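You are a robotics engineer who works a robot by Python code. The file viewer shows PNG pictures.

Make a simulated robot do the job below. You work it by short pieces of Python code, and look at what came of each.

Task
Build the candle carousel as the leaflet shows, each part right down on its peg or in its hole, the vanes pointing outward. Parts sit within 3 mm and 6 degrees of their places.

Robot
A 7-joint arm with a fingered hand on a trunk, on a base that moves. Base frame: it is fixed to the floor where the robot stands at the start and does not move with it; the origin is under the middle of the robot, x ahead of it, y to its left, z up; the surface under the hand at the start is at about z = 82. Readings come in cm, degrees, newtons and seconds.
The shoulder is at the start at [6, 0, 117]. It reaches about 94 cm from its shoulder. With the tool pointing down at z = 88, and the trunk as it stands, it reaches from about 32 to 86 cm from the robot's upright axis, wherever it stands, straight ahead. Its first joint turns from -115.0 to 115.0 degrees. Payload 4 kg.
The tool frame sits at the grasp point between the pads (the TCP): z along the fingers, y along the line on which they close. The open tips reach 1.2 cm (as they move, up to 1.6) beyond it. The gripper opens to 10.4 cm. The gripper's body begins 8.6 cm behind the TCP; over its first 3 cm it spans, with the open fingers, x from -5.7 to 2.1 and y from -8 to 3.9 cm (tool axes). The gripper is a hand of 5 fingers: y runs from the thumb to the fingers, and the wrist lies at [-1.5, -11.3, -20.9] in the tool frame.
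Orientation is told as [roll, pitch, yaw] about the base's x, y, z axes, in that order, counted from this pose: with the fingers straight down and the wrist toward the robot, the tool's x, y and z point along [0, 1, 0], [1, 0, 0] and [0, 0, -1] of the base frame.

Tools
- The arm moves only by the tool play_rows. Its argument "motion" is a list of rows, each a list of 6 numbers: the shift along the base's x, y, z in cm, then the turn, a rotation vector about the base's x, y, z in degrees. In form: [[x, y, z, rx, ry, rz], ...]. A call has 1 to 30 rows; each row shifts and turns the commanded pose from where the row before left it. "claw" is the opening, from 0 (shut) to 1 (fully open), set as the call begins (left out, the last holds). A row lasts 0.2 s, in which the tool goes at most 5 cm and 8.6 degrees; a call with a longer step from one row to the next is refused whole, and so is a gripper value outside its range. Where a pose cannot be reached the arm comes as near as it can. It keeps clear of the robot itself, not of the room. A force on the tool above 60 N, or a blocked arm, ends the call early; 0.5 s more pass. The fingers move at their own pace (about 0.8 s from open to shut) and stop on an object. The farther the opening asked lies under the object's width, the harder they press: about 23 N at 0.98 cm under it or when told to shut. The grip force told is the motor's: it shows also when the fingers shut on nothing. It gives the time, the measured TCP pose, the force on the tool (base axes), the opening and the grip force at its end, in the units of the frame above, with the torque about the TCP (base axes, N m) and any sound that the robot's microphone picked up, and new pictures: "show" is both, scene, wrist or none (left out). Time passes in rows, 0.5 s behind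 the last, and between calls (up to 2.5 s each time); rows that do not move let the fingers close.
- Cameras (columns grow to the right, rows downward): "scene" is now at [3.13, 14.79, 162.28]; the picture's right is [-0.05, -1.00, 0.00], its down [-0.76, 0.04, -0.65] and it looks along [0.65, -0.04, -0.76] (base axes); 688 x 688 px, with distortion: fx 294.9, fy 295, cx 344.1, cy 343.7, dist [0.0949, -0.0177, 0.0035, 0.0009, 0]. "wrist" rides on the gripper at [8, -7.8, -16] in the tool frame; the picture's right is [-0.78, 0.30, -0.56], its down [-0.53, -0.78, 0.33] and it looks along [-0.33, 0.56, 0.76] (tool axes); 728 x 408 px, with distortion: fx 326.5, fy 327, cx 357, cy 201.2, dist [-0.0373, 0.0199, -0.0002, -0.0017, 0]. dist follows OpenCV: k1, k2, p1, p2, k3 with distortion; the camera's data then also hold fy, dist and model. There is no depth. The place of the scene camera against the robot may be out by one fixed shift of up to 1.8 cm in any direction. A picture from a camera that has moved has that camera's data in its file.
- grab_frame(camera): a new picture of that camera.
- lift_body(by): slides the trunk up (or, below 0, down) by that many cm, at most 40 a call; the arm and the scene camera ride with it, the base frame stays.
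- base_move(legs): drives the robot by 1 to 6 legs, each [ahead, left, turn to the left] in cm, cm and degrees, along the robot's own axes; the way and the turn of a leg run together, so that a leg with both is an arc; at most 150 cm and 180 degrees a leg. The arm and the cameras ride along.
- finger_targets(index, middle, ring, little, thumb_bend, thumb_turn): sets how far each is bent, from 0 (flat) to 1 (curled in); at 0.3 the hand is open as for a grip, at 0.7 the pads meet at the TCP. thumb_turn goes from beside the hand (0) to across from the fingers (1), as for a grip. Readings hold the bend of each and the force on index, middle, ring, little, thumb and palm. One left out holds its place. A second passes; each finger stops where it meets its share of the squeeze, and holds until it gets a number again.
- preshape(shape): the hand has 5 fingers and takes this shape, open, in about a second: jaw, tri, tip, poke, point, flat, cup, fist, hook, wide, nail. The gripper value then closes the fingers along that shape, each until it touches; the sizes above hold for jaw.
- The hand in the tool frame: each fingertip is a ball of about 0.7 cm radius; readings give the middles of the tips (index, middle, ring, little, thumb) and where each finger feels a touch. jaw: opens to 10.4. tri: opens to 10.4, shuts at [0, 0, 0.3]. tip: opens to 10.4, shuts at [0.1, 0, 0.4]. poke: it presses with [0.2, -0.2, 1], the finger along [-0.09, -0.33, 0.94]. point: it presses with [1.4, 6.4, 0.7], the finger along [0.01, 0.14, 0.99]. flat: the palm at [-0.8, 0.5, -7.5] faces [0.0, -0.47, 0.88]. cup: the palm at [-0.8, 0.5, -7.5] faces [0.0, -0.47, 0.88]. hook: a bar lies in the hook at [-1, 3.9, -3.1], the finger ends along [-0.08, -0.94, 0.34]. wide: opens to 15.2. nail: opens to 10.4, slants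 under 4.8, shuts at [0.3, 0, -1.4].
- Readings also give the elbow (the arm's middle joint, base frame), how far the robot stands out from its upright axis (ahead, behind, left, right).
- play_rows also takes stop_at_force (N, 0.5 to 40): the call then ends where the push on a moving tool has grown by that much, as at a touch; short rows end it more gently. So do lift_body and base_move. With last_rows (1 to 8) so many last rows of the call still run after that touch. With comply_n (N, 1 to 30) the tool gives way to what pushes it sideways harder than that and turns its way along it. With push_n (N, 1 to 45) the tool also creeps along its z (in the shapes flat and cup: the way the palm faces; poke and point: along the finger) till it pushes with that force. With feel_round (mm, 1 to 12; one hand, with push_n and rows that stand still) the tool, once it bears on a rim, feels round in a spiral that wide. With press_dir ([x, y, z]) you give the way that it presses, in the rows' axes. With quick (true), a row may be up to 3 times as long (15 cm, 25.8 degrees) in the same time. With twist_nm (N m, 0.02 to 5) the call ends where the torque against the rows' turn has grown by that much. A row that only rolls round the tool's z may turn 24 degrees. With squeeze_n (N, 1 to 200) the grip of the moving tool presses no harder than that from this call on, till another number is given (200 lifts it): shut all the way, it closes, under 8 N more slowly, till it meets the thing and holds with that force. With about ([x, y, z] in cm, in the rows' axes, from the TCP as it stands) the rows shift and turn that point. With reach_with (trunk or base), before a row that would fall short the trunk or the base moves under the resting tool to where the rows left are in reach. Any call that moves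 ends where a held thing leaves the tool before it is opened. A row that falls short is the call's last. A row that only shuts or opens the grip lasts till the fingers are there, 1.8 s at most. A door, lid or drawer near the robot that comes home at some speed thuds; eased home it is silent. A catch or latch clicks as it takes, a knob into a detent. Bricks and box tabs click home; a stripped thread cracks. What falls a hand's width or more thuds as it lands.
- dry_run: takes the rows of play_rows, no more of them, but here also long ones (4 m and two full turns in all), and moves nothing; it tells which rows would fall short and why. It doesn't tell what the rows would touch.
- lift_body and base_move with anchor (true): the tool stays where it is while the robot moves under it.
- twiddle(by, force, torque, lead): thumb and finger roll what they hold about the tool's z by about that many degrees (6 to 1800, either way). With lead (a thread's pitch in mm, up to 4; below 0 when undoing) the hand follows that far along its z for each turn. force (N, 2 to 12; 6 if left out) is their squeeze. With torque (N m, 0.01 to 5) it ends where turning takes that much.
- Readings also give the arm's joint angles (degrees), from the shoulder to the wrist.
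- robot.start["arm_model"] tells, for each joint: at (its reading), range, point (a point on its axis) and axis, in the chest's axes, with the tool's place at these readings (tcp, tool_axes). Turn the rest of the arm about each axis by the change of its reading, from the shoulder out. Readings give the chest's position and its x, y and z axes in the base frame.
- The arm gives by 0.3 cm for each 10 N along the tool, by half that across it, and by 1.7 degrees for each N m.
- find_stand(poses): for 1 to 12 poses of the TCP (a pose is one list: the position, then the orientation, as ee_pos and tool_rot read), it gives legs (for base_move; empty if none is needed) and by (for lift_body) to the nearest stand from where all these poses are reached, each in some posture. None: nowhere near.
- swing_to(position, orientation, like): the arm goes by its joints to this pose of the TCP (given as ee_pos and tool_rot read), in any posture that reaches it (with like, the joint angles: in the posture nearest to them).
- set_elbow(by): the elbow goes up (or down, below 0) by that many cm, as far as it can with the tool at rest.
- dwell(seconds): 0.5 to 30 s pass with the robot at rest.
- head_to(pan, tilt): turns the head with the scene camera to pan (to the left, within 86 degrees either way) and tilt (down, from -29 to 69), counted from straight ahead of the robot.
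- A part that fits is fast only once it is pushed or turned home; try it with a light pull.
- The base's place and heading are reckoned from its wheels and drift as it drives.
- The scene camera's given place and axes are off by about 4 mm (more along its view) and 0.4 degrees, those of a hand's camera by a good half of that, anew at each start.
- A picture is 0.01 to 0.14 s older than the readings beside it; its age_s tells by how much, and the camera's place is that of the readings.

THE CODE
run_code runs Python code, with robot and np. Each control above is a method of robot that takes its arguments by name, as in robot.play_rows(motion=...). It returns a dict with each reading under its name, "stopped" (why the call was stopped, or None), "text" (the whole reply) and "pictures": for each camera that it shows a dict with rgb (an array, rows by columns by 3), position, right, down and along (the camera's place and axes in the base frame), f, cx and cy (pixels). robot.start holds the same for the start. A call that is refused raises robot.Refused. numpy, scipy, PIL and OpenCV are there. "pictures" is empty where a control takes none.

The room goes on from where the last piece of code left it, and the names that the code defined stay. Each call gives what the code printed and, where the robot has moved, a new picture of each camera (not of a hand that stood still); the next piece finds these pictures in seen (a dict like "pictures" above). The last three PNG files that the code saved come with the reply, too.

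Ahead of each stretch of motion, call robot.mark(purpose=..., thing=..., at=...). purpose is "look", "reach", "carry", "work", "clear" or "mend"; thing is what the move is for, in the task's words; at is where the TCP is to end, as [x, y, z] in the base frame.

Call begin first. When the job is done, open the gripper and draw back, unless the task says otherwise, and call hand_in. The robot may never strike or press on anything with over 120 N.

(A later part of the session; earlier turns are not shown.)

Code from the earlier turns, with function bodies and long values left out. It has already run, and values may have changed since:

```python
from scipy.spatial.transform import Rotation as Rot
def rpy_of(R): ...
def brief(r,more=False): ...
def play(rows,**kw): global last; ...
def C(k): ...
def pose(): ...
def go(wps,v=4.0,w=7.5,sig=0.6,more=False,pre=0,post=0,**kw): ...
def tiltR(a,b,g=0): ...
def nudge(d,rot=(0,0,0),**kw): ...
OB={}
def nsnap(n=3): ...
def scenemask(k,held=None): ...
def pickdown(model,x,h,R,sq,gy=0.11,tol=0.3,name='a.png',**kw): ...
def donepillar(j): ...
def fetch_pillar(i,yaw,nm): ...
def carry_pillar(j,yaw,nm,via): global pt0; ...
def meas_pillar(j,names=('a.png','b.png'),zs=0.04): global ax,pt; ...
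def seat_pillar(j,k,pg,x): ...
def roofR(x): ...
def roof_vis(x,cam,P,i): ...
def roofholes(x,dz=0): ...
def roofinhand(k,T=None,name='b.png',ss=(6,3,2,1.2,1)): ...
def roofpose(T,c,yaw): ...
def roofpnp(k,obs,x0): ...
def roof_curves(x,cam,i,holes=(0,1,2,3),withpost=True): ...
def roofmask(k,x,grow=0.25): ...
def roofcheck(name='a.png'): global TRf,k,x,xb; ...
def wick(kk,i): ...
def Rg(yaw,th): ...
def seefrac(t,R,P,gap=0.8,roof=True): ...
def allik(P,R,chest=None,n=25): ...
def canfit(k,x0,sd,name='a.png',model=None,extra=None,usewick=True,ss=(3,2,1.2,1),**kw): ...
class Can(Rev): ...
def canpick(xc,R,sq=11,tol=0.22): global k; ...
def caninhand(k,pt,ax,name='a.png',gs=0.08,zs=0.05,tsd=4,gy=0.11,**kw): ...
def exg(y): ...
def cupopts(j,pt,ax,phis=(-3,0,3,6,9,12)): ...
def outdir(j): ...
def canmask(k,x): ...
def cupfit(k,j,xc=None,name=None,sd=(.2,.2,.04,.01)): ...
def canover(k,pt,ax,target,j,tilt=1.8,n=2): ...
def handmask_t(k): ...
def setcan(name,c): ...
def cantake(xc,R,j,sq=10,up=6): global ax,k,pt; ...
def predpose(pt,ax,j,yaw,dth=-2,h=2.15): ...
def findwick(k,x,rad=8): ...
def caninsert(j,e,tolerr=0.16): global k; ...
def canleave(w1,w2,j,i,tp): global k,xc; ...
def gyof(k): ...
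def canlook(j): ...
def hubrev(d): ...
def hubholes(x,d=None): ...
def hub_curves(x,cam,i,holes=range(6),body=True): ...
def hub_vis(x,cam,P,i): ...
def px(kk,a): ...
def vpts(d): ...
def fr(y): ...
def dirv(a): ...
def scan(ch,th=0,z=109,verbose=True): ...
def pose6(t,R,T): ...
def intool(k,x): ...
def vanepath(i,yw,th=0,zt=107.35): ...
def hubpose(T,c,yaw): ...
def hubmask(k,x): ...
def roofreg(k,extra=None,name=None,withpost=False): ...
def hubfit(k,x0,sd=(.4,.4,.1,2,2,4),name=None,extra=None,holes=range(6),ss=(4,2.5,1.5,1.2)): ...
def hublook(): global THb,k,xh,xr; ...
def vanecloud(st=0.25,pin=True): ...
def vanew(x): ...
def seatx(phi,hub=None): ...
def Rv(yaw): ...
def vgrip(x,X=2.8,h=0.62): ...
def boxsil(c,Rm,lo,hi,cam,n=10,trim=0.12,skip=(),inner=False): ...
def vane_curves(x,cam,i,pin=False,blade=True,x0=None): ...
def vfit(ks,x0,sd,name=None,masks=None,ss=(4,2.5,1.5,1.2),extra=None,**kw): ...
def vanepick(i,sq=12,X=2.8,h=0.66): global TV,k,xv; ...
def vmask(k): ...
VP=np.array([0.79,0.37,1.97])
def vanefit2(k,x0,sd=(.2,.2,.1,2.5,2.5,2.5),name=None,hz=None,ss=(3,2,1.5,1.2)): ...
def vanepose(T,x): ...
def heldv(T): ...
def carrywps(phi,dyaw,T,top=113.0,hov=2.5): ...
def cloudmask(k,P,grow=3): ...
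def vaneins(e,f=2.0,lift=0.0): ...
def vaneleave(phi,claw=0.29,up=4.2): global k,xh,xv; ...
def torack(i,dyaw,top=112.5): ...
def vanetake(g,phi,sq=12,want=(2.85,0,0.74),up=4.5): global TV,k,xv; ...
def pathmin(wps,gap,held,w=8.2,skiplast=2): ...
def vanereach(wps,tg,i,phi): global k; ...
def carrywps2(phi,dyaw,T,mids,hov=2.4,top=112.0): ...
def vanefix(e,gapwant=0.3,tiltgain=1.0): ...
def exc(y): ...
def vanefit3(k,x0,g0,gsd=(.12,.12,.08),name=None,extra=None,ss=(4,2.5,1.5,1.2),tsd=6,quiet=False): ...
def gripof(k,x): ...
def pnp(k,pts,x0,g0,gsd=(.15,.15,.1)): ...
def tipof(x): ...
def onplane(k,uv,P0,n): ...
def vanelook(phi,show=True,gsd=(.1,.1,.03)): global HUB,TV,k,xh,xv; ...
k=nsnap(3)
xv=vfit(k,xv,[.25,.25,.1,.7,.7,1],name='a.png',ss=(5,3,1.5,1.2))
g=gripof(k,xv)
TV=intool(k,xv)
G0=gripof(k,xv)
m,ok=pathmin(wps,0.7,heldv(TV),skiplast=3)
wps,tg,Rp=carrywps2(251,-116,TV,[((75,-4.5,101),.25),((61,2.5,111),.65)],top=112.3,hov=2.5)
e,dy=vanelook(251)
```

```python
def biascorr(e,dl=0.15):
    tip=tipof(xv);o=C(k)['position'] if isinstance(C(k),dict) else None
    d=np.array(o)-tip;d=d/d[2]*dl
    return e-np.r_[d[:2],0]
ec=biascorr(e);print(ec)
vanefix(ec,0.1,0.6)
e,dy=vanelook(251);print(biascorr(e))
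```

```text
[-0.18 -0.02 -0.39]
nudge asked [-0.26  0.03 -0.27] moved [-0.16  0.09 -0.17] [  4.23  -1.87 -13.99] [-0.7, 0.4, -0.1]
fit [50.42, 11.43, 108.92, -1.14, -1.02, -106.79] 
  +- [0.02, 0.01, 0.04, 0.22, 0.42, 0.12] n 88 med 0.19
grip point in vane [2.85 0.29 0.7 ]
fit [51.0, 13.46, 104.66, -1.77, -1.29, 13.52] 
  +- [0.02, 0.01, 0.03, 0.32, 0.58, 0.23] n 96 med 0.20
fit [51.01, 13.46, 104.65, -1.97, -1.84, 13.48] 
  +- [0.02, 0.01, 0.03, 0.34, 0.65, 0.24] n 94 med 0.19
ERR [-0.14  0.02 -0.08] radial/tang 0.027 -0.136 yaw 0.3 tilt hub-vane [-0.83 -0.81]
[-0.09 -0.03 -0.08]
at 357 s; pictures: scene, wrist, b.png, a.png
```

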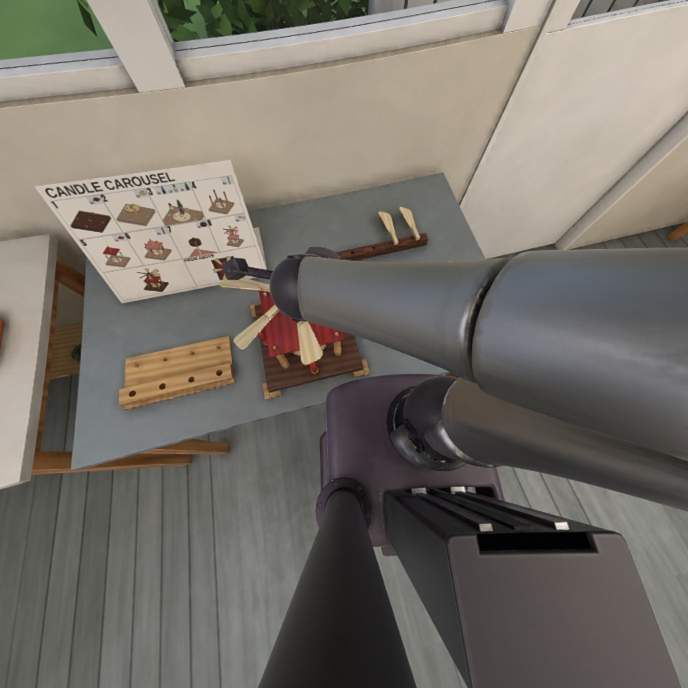

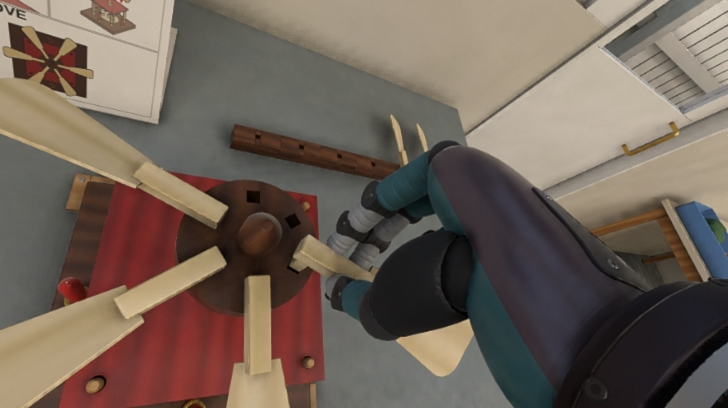

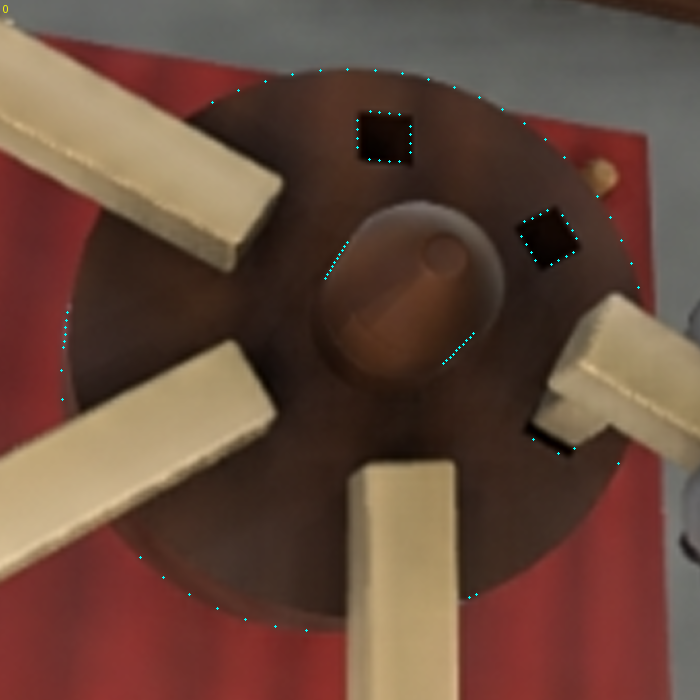

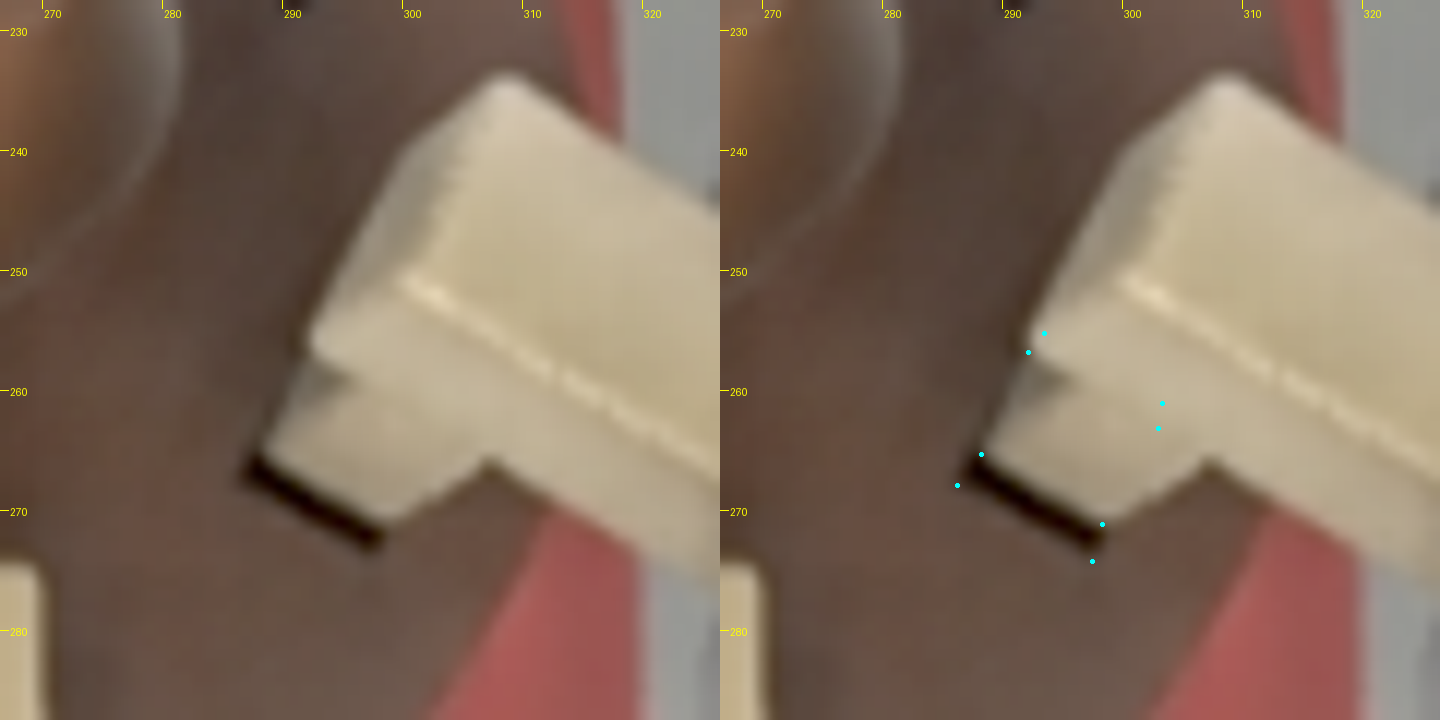

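```python
left=vaneins(np.array([-0.06,-0.045,-0.1]))
e,dy=vanelook(251)
```

```text
time_s 358.6 | stopped stopped in row 7: the force on the tool changed by as much as was asked; the commanded pose now lies on the row's line, as far along as the tool got | ee_pos [49.51, 8.65, 109.36] | tool_rot [4.2, -1.8, -13.9] | wrist_force [-0.6, -0.6, 0.6] | moment [0.0, -0.03, -0.02] | finger_gap 0.55 | grasp_force 11.8 | finger forces [5.8, 6.0, 0.0, 0.1, 11.7, 0.0] | joint angles [-23.9, -6.3, 27.2, 135.6, -50.7, 40.5, 103.9]
tips [[0.91, 0.96, 0.44], [-0.95, 0.75, 0.48], [-2.54, -0.39, -6.57], [-3.69, -0.6, -6.97], [-0.04, -1.3, 0.34]]
   > touch: [[0.88, 0.36, 0.36], [-1.09, 0.36, 0.39], -, -, [-0.1, -0.83, 0.31]]
   > joints allow a turn about the tool's z of: [180.0, -30.0]
   > stopped in row 7: the force on the tool changed by as much as was asked; the commanded pose now lies on the row's line, as far along as the tool got
moved [-0.24 -0.05 -0.83] left 1.24
fit [50.22, 11.42, 108.33, 3.37, -3.04, -106.77] 
  +- [0.02, 0.01, 0.03, 0.21, 0.41, 0.12] n 90 med 0.25
grip point in vane [2.85 0.27 0.7 ]
fit [50.9, 13.53, 104.55, -0.57, -1.16, 13.29] 
  +- [0.02, 0.01, 0.03, 0.33, 0.69, 0.26] n 83 med 0.17
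fit [50.91, 13.53, 104.55, -0.69, -1.56, 13.31] 
  +- [0.02, 0.01, 0.03, 0.33, 0.67, 0.26] n 81 med 0.13
ERR [-0.12 -0.11  0.41] radial/tang 0.14 -0.078 yaw 0.1 tilt hub-vane [-4.06  1.48]
at 359 s; pictures: scene, wrist, b.png, a.png
```

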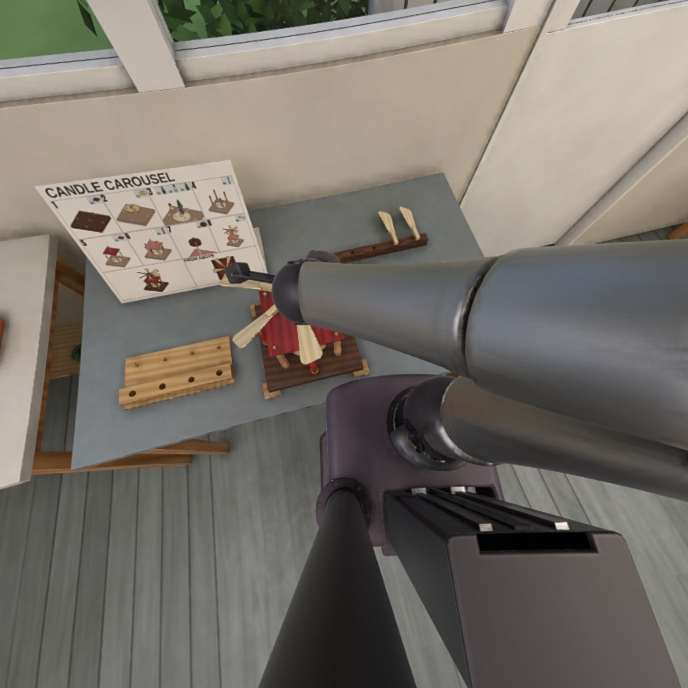

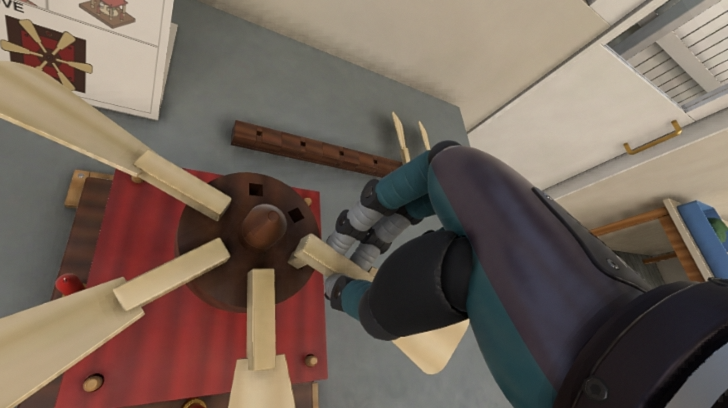

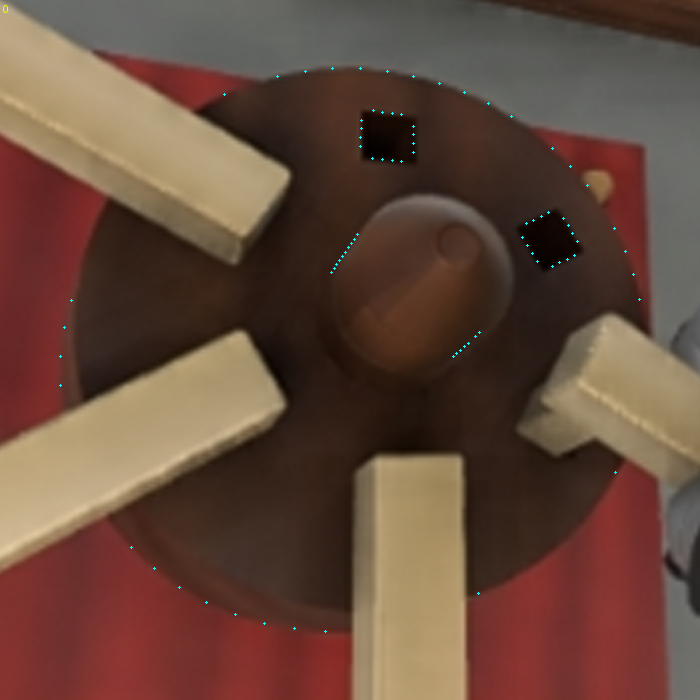

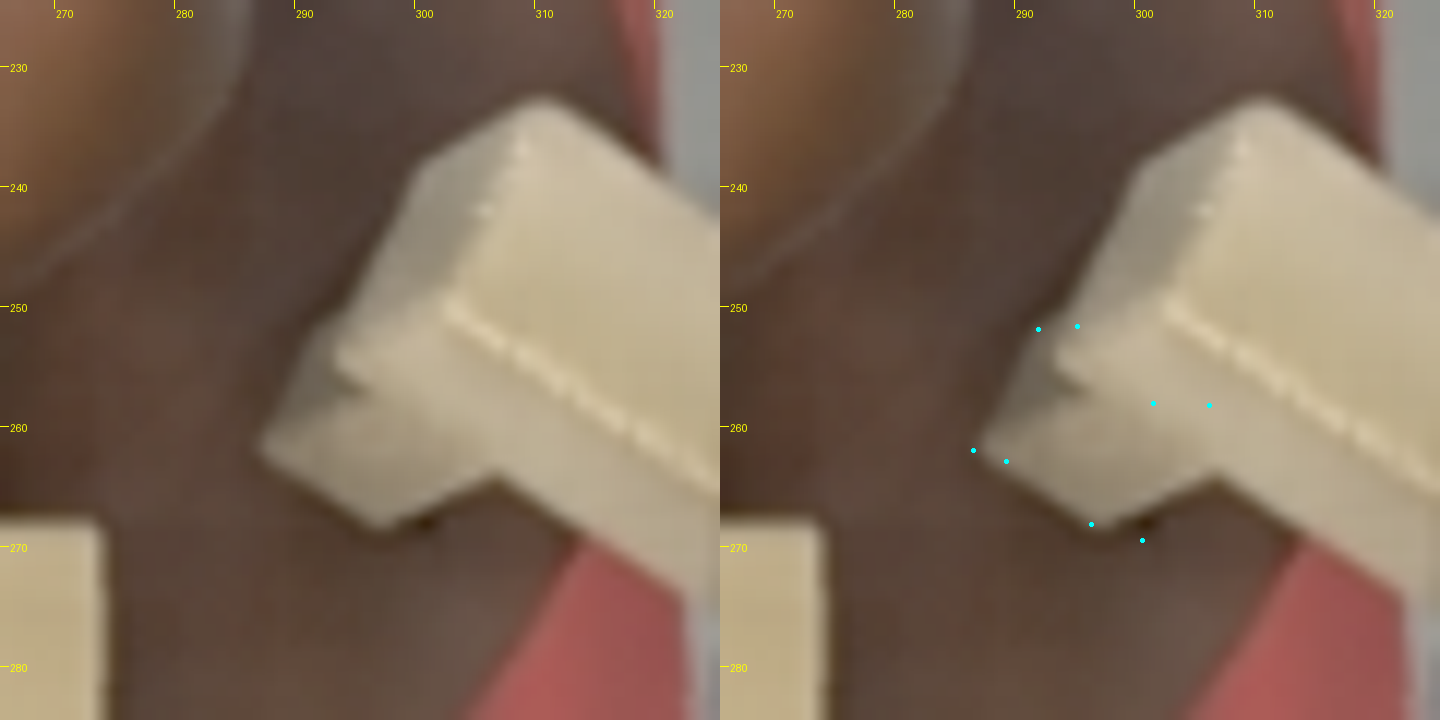

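```python
robot.mark(purpose="mend",thing="vane",at=(pose()[0]+np.array([0.1,-0.1,-1.4])).round(1).tolist())
d=0.12*dirv(253.3)+0.14*dirv(343.3)
r=play([[0,0,0.3,0,0,0],[float(d[0]),float(d[1]),0.05,0,0,0]]);brief(r,True)
e,dy=vanelook(251);print(biascorr(e))
```

```text
time_s 359.3 | stopped None | ee_pos [49.66, 8.39, 109.54] | tool_rot [4.2, -1.8, -13.9] | wrist_force [0.9, 0.0, -0.4] | moment [0.01, 0.0, 0.0] | finger_gap 0.53 | grasp_force 11.5 | finger forces [5.6, 6.0, 0.1, 0.0, 11.5, 0.0] | joint angles [-23.8, -6.8, 26.9, 135.3, -49.9, 40.7, 102.7]
tips [[0.91, 0.96, 0.44], [-0.95, 0.75, 0.48], [-2.54, -0.39, -6.57], [-3.69, -0.6, -6.97], [-0.04, -1.3, 0.34]]
   > touch: [[0.92, 0.45, 0.41], [-0.98, 0.22, 0.44], -, -, [-0.03, -0.93, 0.42]]
   > joints allow a turn about the tool's z of: [180.0, -30.0]
fit [50.42, 11.36, 108.61, 1.64, -2.35, -107.32] 
  +- [0.02, 0.01, 0.03, 0.22, 0.45, 0.12] n 89 med 0.24
grip point in vane [2.86 0.28 0.7 ]
fit [51.02, 13.49, 104.66, -1.89, -1.56, 12.77] 
  +- [0.02, 0.01, 0.03, 0.33, 0.67, 0.26] n 86 med 0.18
fit [51.03, 13.49, 104.66, -2.07, -1.98, 12.77] 
  +- [0.02, 0.01, 0.03, 0.32, 0.53, 0.24] n 86 med 0.12
ERR [-0.2   0.04  0.29] radial/tang 0.032 -0.201 yaw 0.1 tilt hub-vane [-3.71  0.36]
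[-0.15 -0.01  0.29]
at 359 s; pictures: scene, wrist, b.png, a.png
```

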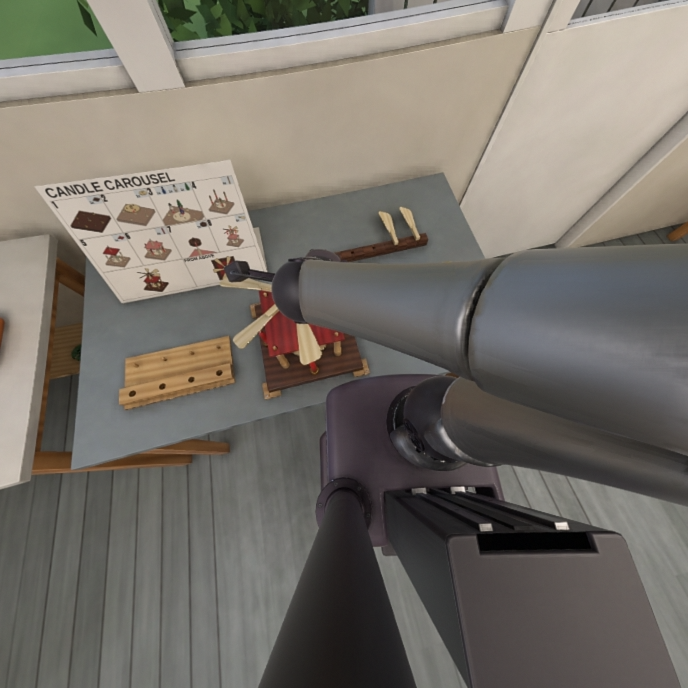

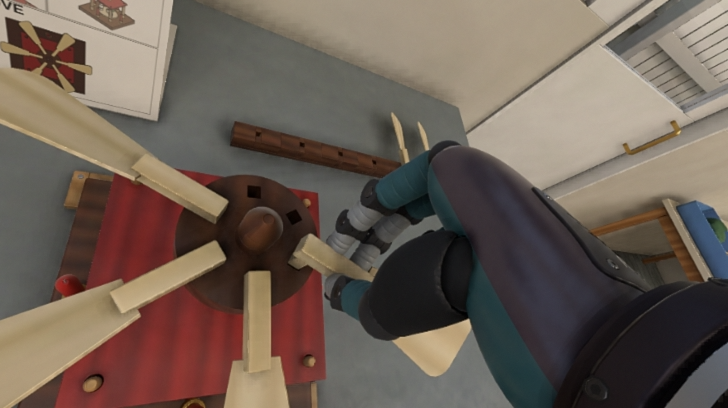

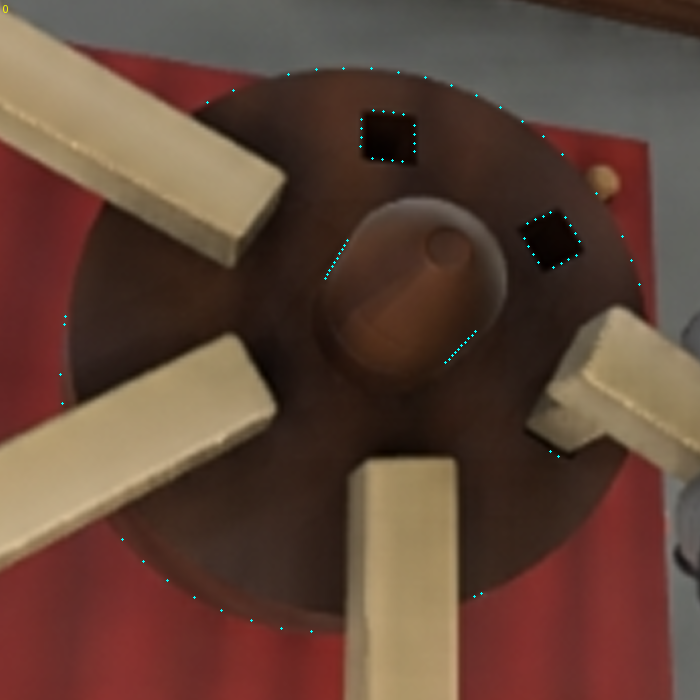

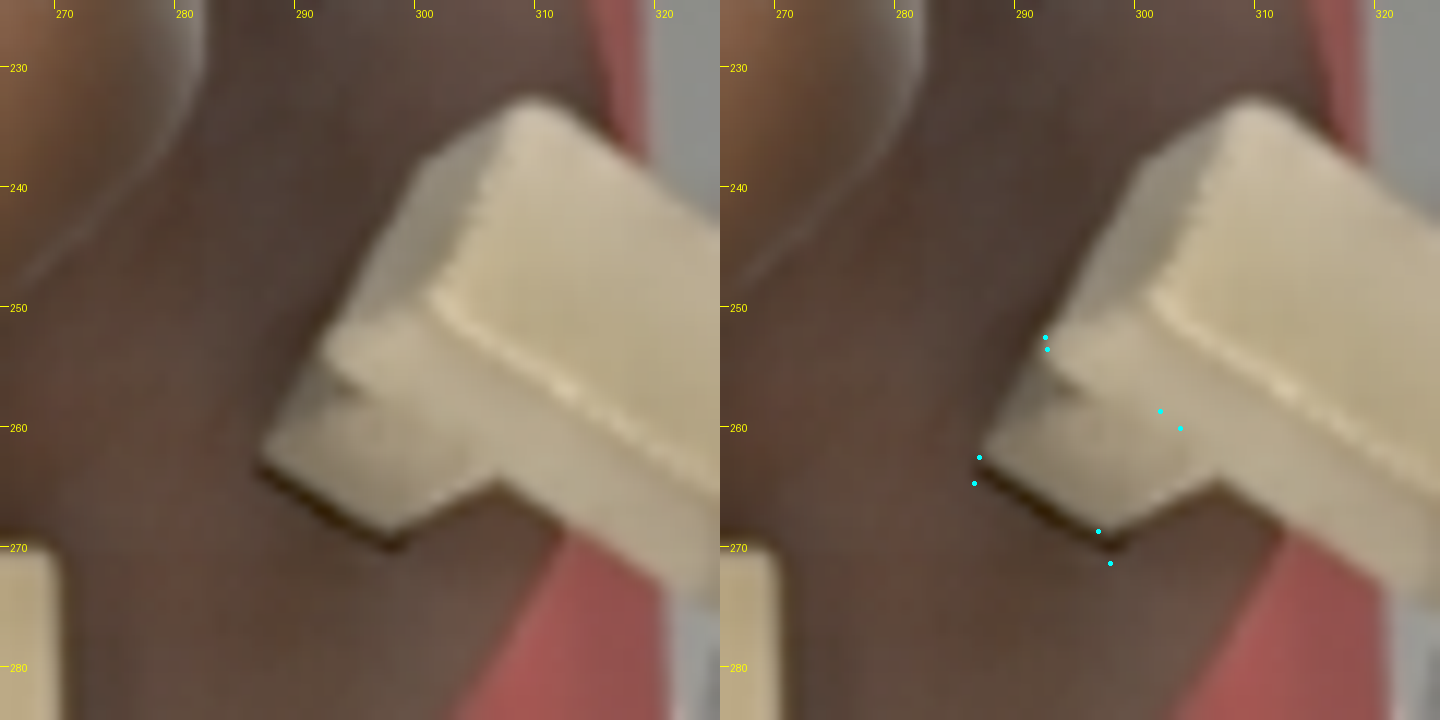

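```python
d=0.11*dirv(253.3)+0.01*dirv(343.3)
nudge([d[0],d[1],0])
e,dy=vanelook(251);print(biascorr(e,0.38))
```

```text
nudge asked [-0.02 -0.11  0.  ] moved [-0.04 -0.18 -0.08] [  4.16  -1.8  -14.02] [0.2, -0.6, -0.3]
fit [50.38, 11.19, 108.53, 1.71, -2.2, -107.35] 
  +- [0.02, 0.01, 0.03, 0.22, 0.43, 0.12] n 89 med 0.24
grip point in vane [2.86 0.28 0.7 ]
fit [50.93, 13.4, 104.62, -1.86, -1.04, 12.8] 
  +- [0.02, 0.01, 0.03, 0.31, 0.52, 0.23] n 93 med 0.19
fit [50.94, 13.4, 104.61, -2.03, -1.61, 12.73] 
  +- [0.02, 0.01, 0.03, 0.33, 0.63, 0.25] n 89 med 0.17
ERR [-0.23  0.12  0.32] radial/tang -0.037 -0.253 yaw 0.1 tilt hub-vane [-3.75  0.59]
[-0.1  -0.01  0.32]
at 360 s; pictures: scene, wrist, b.png, a.png
```

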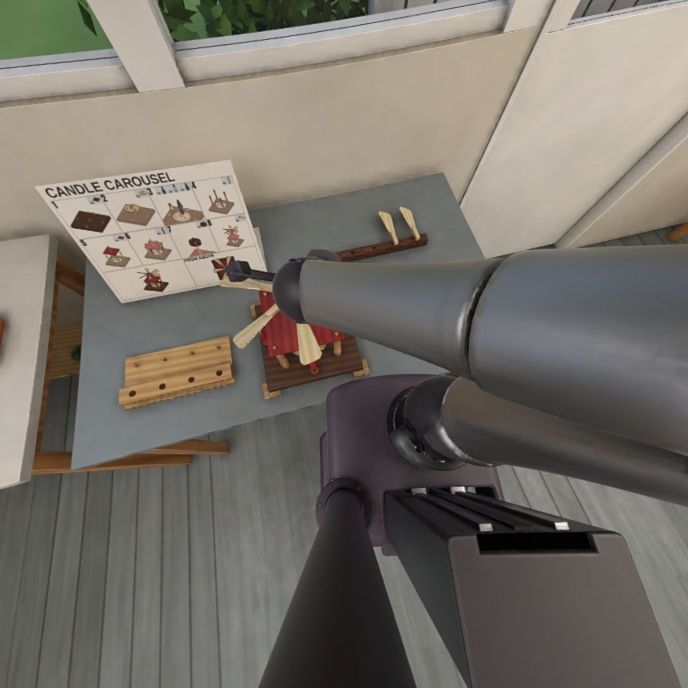

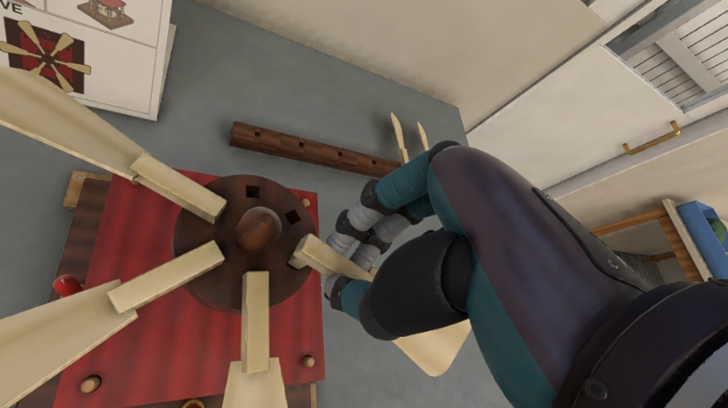

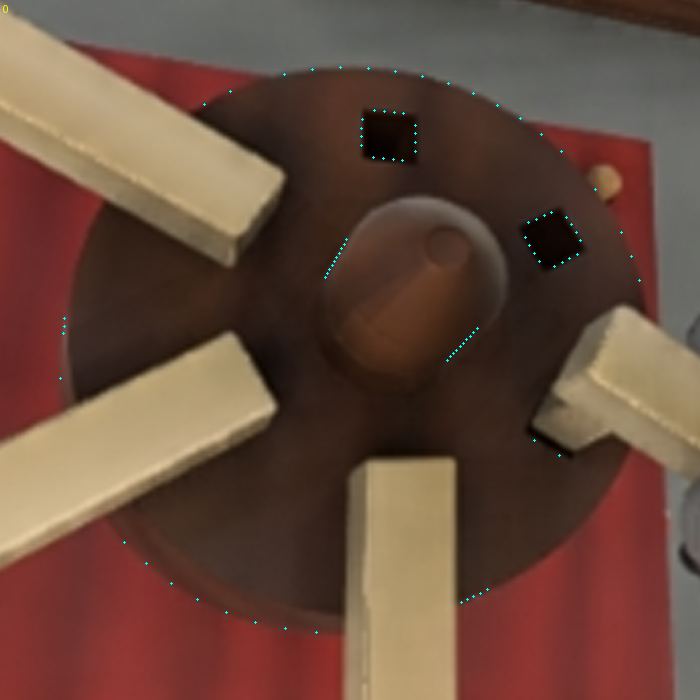

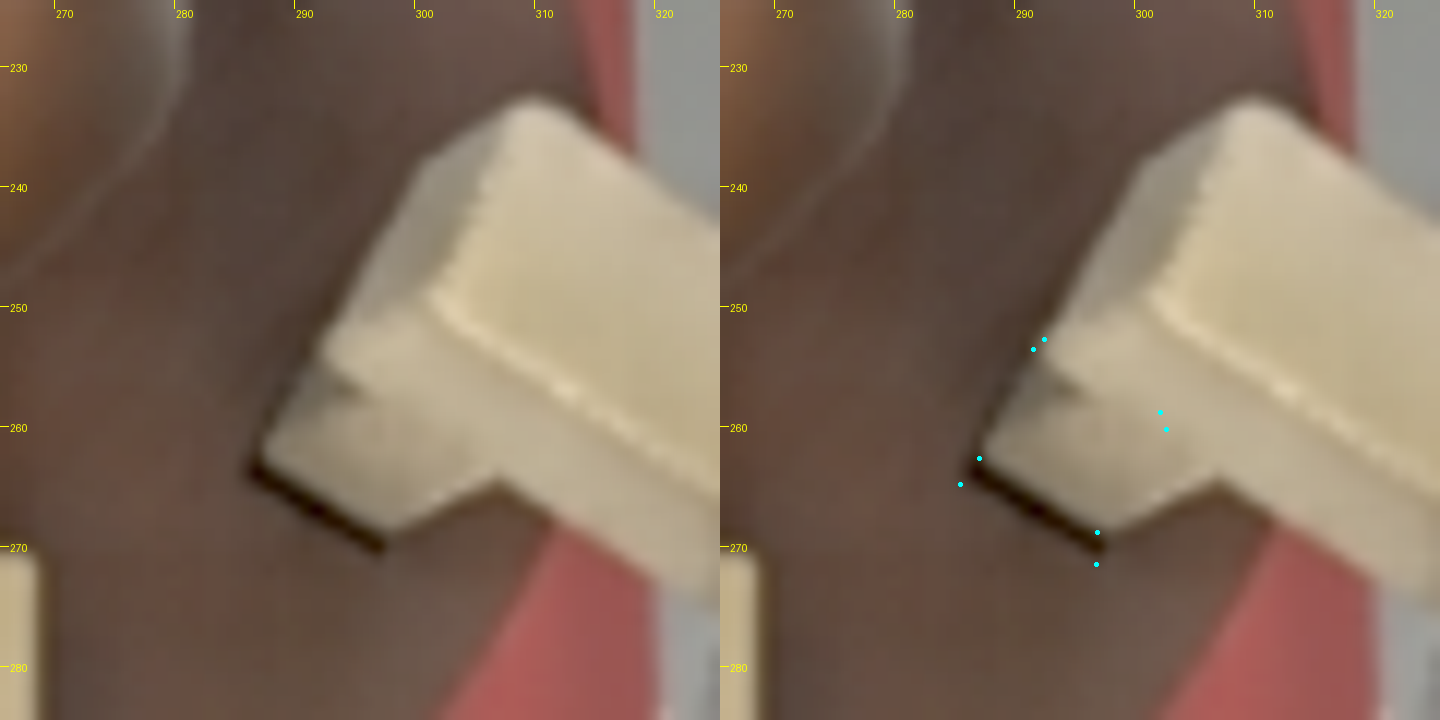

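```python
robot.mark(purpose="carry",thing="vane",at=(pose()[0]+np.array([0,0,-1.9])).round(1).tolist())
left=vaneins(np.array([0.0,0.0,0.0]))
e,dy=vanelook(251)
```

```text
time_s 362.2 | stopped stopped in row 10: the force on the tool changed by as much as was asked; the commanded pose now lies on the row's line, as far along as the tool got | ee_pos [49.46, 8.29, 108.17] | tool_rot [4.2, -1.8, -13.9] | wrist_force [1.2, -0.9, 1.3] | moment [0.02, 0.01, -0.03] | finger_gap 0.52 | grasp_force 12.6 | finger forces [5.8, 6.2, 0.0, 0.0, 11.6, 0.0] | joint angles [-23.3, -4.7, 27.6, 136.7, -54.1, 39.3, 107.6]
tips [[0.91, 0.96, 0.44], [-0.9, 0.8, 0.64], [-2.54, -0.39, -6.57], [-3.69, -0.6, -6.97], [-0.03, -1.3, 0.26]]
   > touch: [[0.91, 0.38, 0.45], [-0.9, 0.32, 0.47], -, -, [-0.07, -0.82, 0.36]]
   > joints allow a turn about the tool's z of: [180.0, -30.0]
   > stopped in row 10: the force on the tool changed by as much as was asked; the commanded pose now lies on the row's line, as far along as the tool got
moved [ 0.03 -0.01 -1.39] left 0.58
fit [50.45, 11.15, 107.17, 1.64, -4.19, -107.59] 
  +- [0.02, 0.02, 0.04, 0.33, 0.74, 0.16] n 67 med 0.26
grip point in vane [2.84 0.26 0.7 ]
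fit [50.97, 13.55, 104.61, 0.96, -1.57, 13.51] 
  +- [0.02, 0.01, 0.03, 0.32, 0.68, 0.24] n 82 med 0.13
fit [50.98, 13.55, 104.61, 0.89, -2.11, 13.51] 
  +- [0.02, 0.01, 0.03, 0.32, 0.76, 0.25] n 80 med 0.11
ERR [-0.31  0.19  1.53] radial/tang -0.08 -0.356 yaw 1.1 tilt hub-vane [-0.75  2.08]
at 362 s; pictures: scene, wrist, b.png, a.png
```

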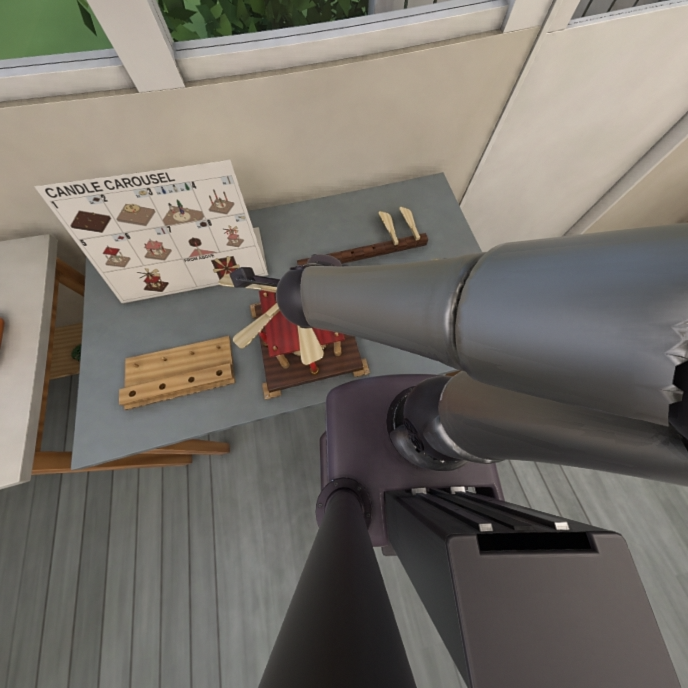

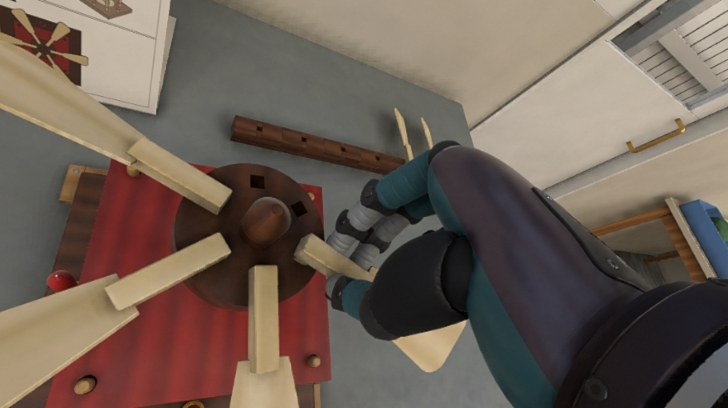

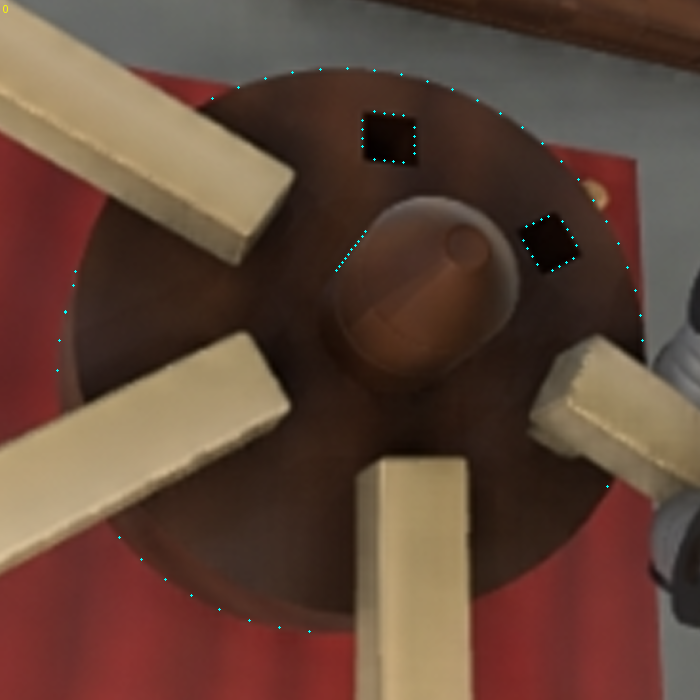

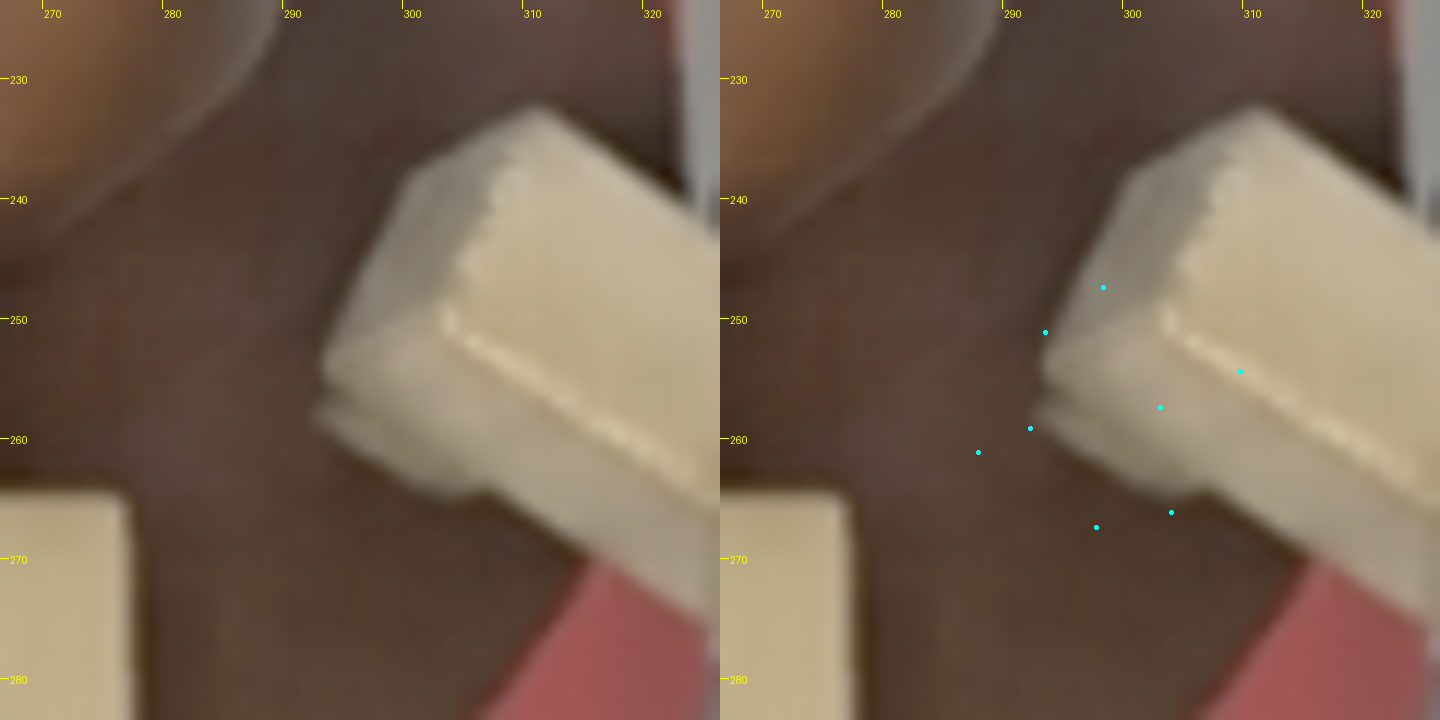

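```python
t,R=pose();pin=xv[:3]+tiltR(*xv[3:6])@[VP[0],0,-1.2]
ax=-dirv(343.3)   # raises the outer end
rv=ax*3.0+dirv(253.3)*-0.8
dR=Rot.from_rotvec(np.radians(rv)).as_matrix()
print('outer end dz',(dR@dirv(253.3))[2],'rv',rv)
d=pin+dR@(t-pin)-t;print(d)
rows=[[*map(float,d/2+[0,0,-0.12]),*map(float,rv/2)]]*2+[[0,0,-0.2,0,0,0]]*4
print(rows)
```

```text
outer end dz 0.052334255421282116 rv [-2.64  1.63 -0.  ]
[0.06 0.1  0.11]
[[0.031536458893111075, 0.05119885613021413, -0.06555859058485936, -1.3217895343280874, 0.8141697777126938, -0.0], [0.031536458893111075, 0.05119885613021413, -0.06555859058485936, -1.3217895343280874, 0.8141697777126938, -0.0], [0, 0, -0.2, 0, 0, 0], [0, 0, -0.2, 0, 0, 0], [0, 0, -0.2, 0, 0, 0], [0, 0, -0.2, 0, 0, 0]]
at 362 s; pictures: none, as the robot has not moved
```

```python
t0,_=pose();r=play(rows,stop_at_force=3.0);brief(r,True);print(pose()[0]-t0)
e,dy=vanelook(251)
```

```text
time_s 364.1 | stopped stopped in row 6: the force on the tool changed by as much as was asked; the commanded pose now lies on the row's line, as far along as the tool got | ee_pos [49.62, 8.46, 107.62] | tool_rot [0.9, -1.0, -14.0] | wrist_force [-0.9, -0.6, 1.5] | moment [0.02, -0.01, 0.03] | finger_gap 0.51 | grasp_force 11.8 | finger forces [5.7, 6.6, 0.1, 0.0, 12.3, 0.0] | joint angles [-23.8, -1.6, 28.3, 134.6, -53.7, 42.8, 106.2]
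tips [[0.91, 0.96, 0.44], [-0.9, 0.8, 0.64], [-2.54, -0.39, -6.57], [-3.69, -0.6, -6.97], [0.04, -1.35, 0.24]]
   > touch: [[0.82, 0.38, 0.4], [-0.95, 0.18, 0.49], -, -, [-0.13, -0.76, 0.31]]
   > joints allow a turn about the tool's z of: [180.0, -30.0]
   > stopped in row 6: the force on the tool changed by as much as was asked; the commanded pose now lies on the row's line, as far along as the tool got
[ 0.14  0.09 -0.5 ]
fit [50.55, 11.18, 106.48, -1.91, -2.41, -107.15] 
  +- [0.02, 0.02, 0.04, 0.28, 0.64, 0.13] n 64 med 0.16
grip point in vane [2.84 0.26 0.7 ]
fit [51.01, 13.52, 104.59, 1.89, -1.88, 14.94] 
  +- [0.02, 0.01, 0.03, 0.47, 0.55, 0.29] n 79 med 0.17
fit [51.01, 13.52, 104.58, 1.89, -2.04, 14.92] 
  +- [0.02, 0.01, 0.03, 0.42, 0.53, 0.27] n 82 med 0.12
ERR [-0.24  0.19  2.09] radial/tang -0.104 -0.293 yaw 2.1 tilt hub-vane [3.8  0.37]
at 364 s; pictures: scene, wrist, b.png, a.png
```

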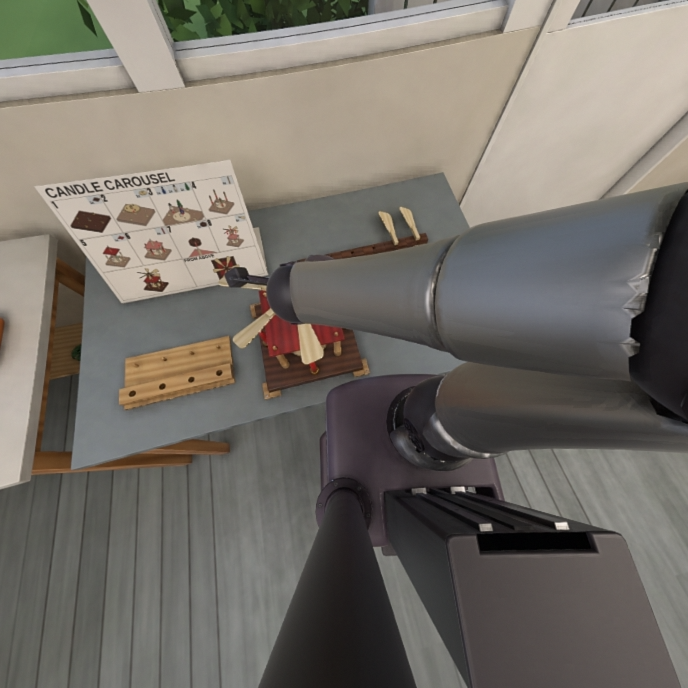

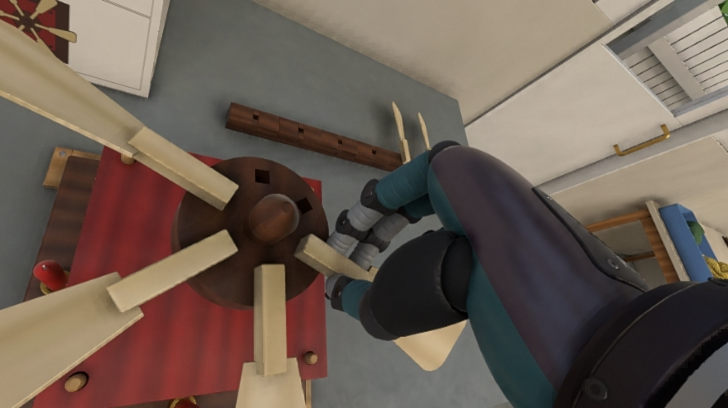

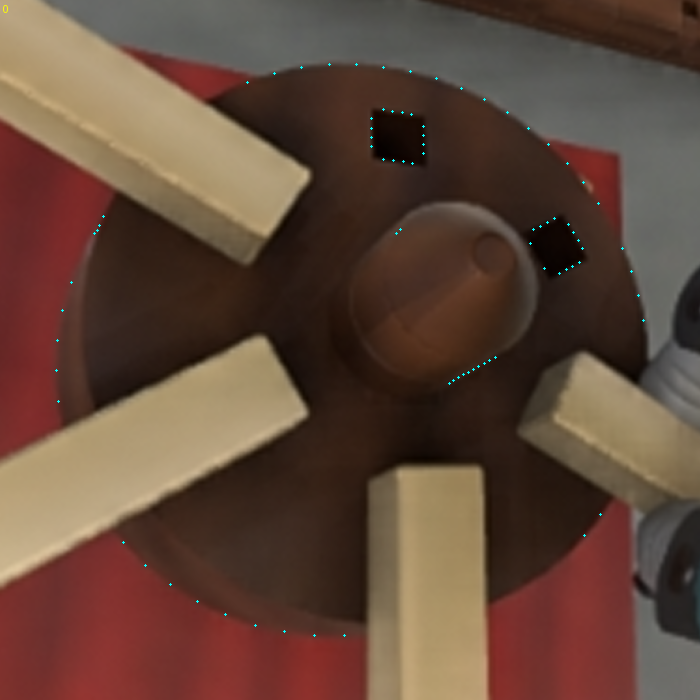

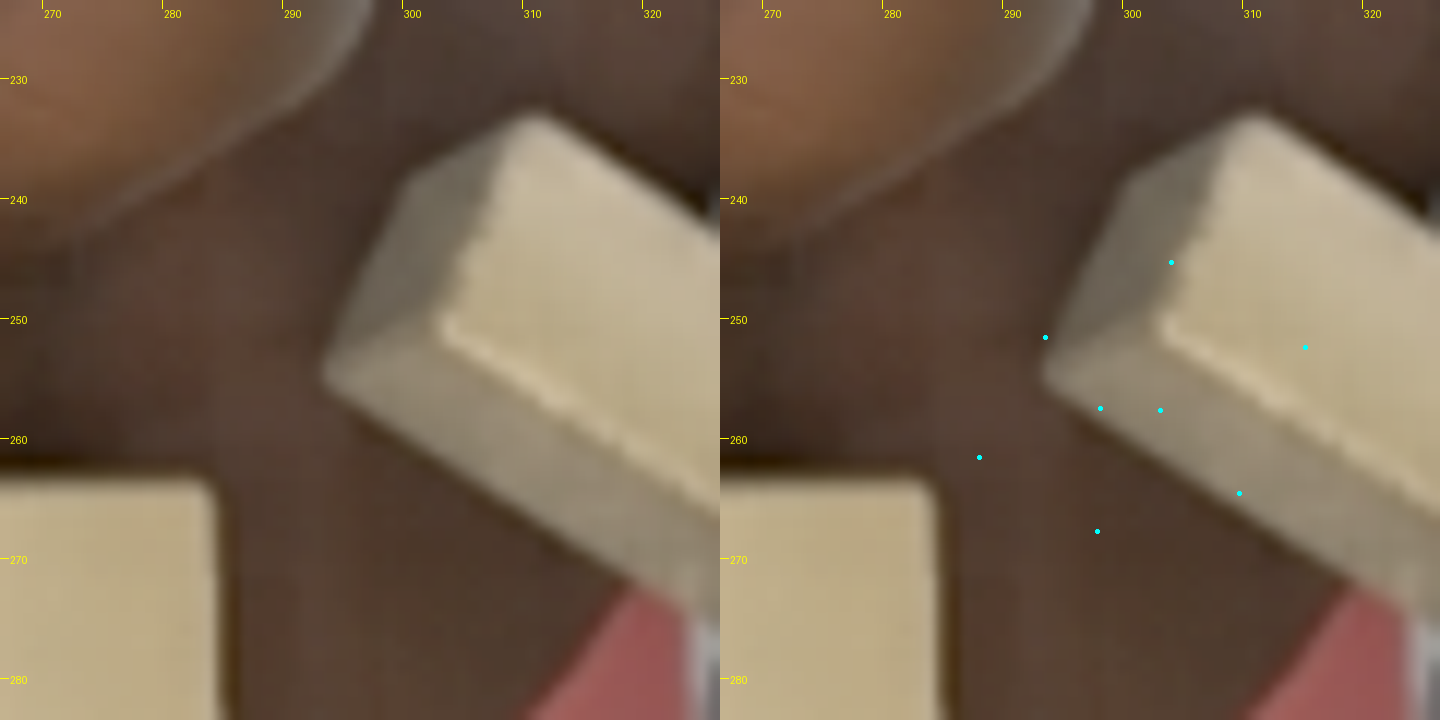

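```python
vaneleave(251,up=4.6)
```

```text
time_s 366.8 | stopped None | ee_pos [49.71, 8.41, 112.13] | tool_rot [0.9, -0.9, -14.1] | wrist_force [0.4, 0.0, 0.2] | moment [-0.01, -0.02, 0.02] | finger_gap 3.07 | grasp_force 0.0 | finger forces [0.0, 0.0, 0.0, 0.1, 0.0, 0.0] | joint angles [-24.0, -8.4, 26.2, 130.7, -42.8, 46.9, 92.3]
   > joints allow a turn about the tool's z of: [170.0, -40.0]
fit [50.9, 13.47, 104.52, -0.79, -0.41, 18.15] 
  +- [0.02, 0.01, 0.04, 0.37, 0.65, 0.27] n 86 med 0.21
fit [50.4, 10.93, 106.69, -0.13, -3.73, 257.98] 
  +- [0.06, 0.07, 0.2, 1.86, 1.22, 0.64] n 55 med 0.11
pin top - hole [-0.03 -0.41 -0.04] yaw off -0.16814942892403906
at 367 s; pictures: scene, wrist, a.png, c.png
```

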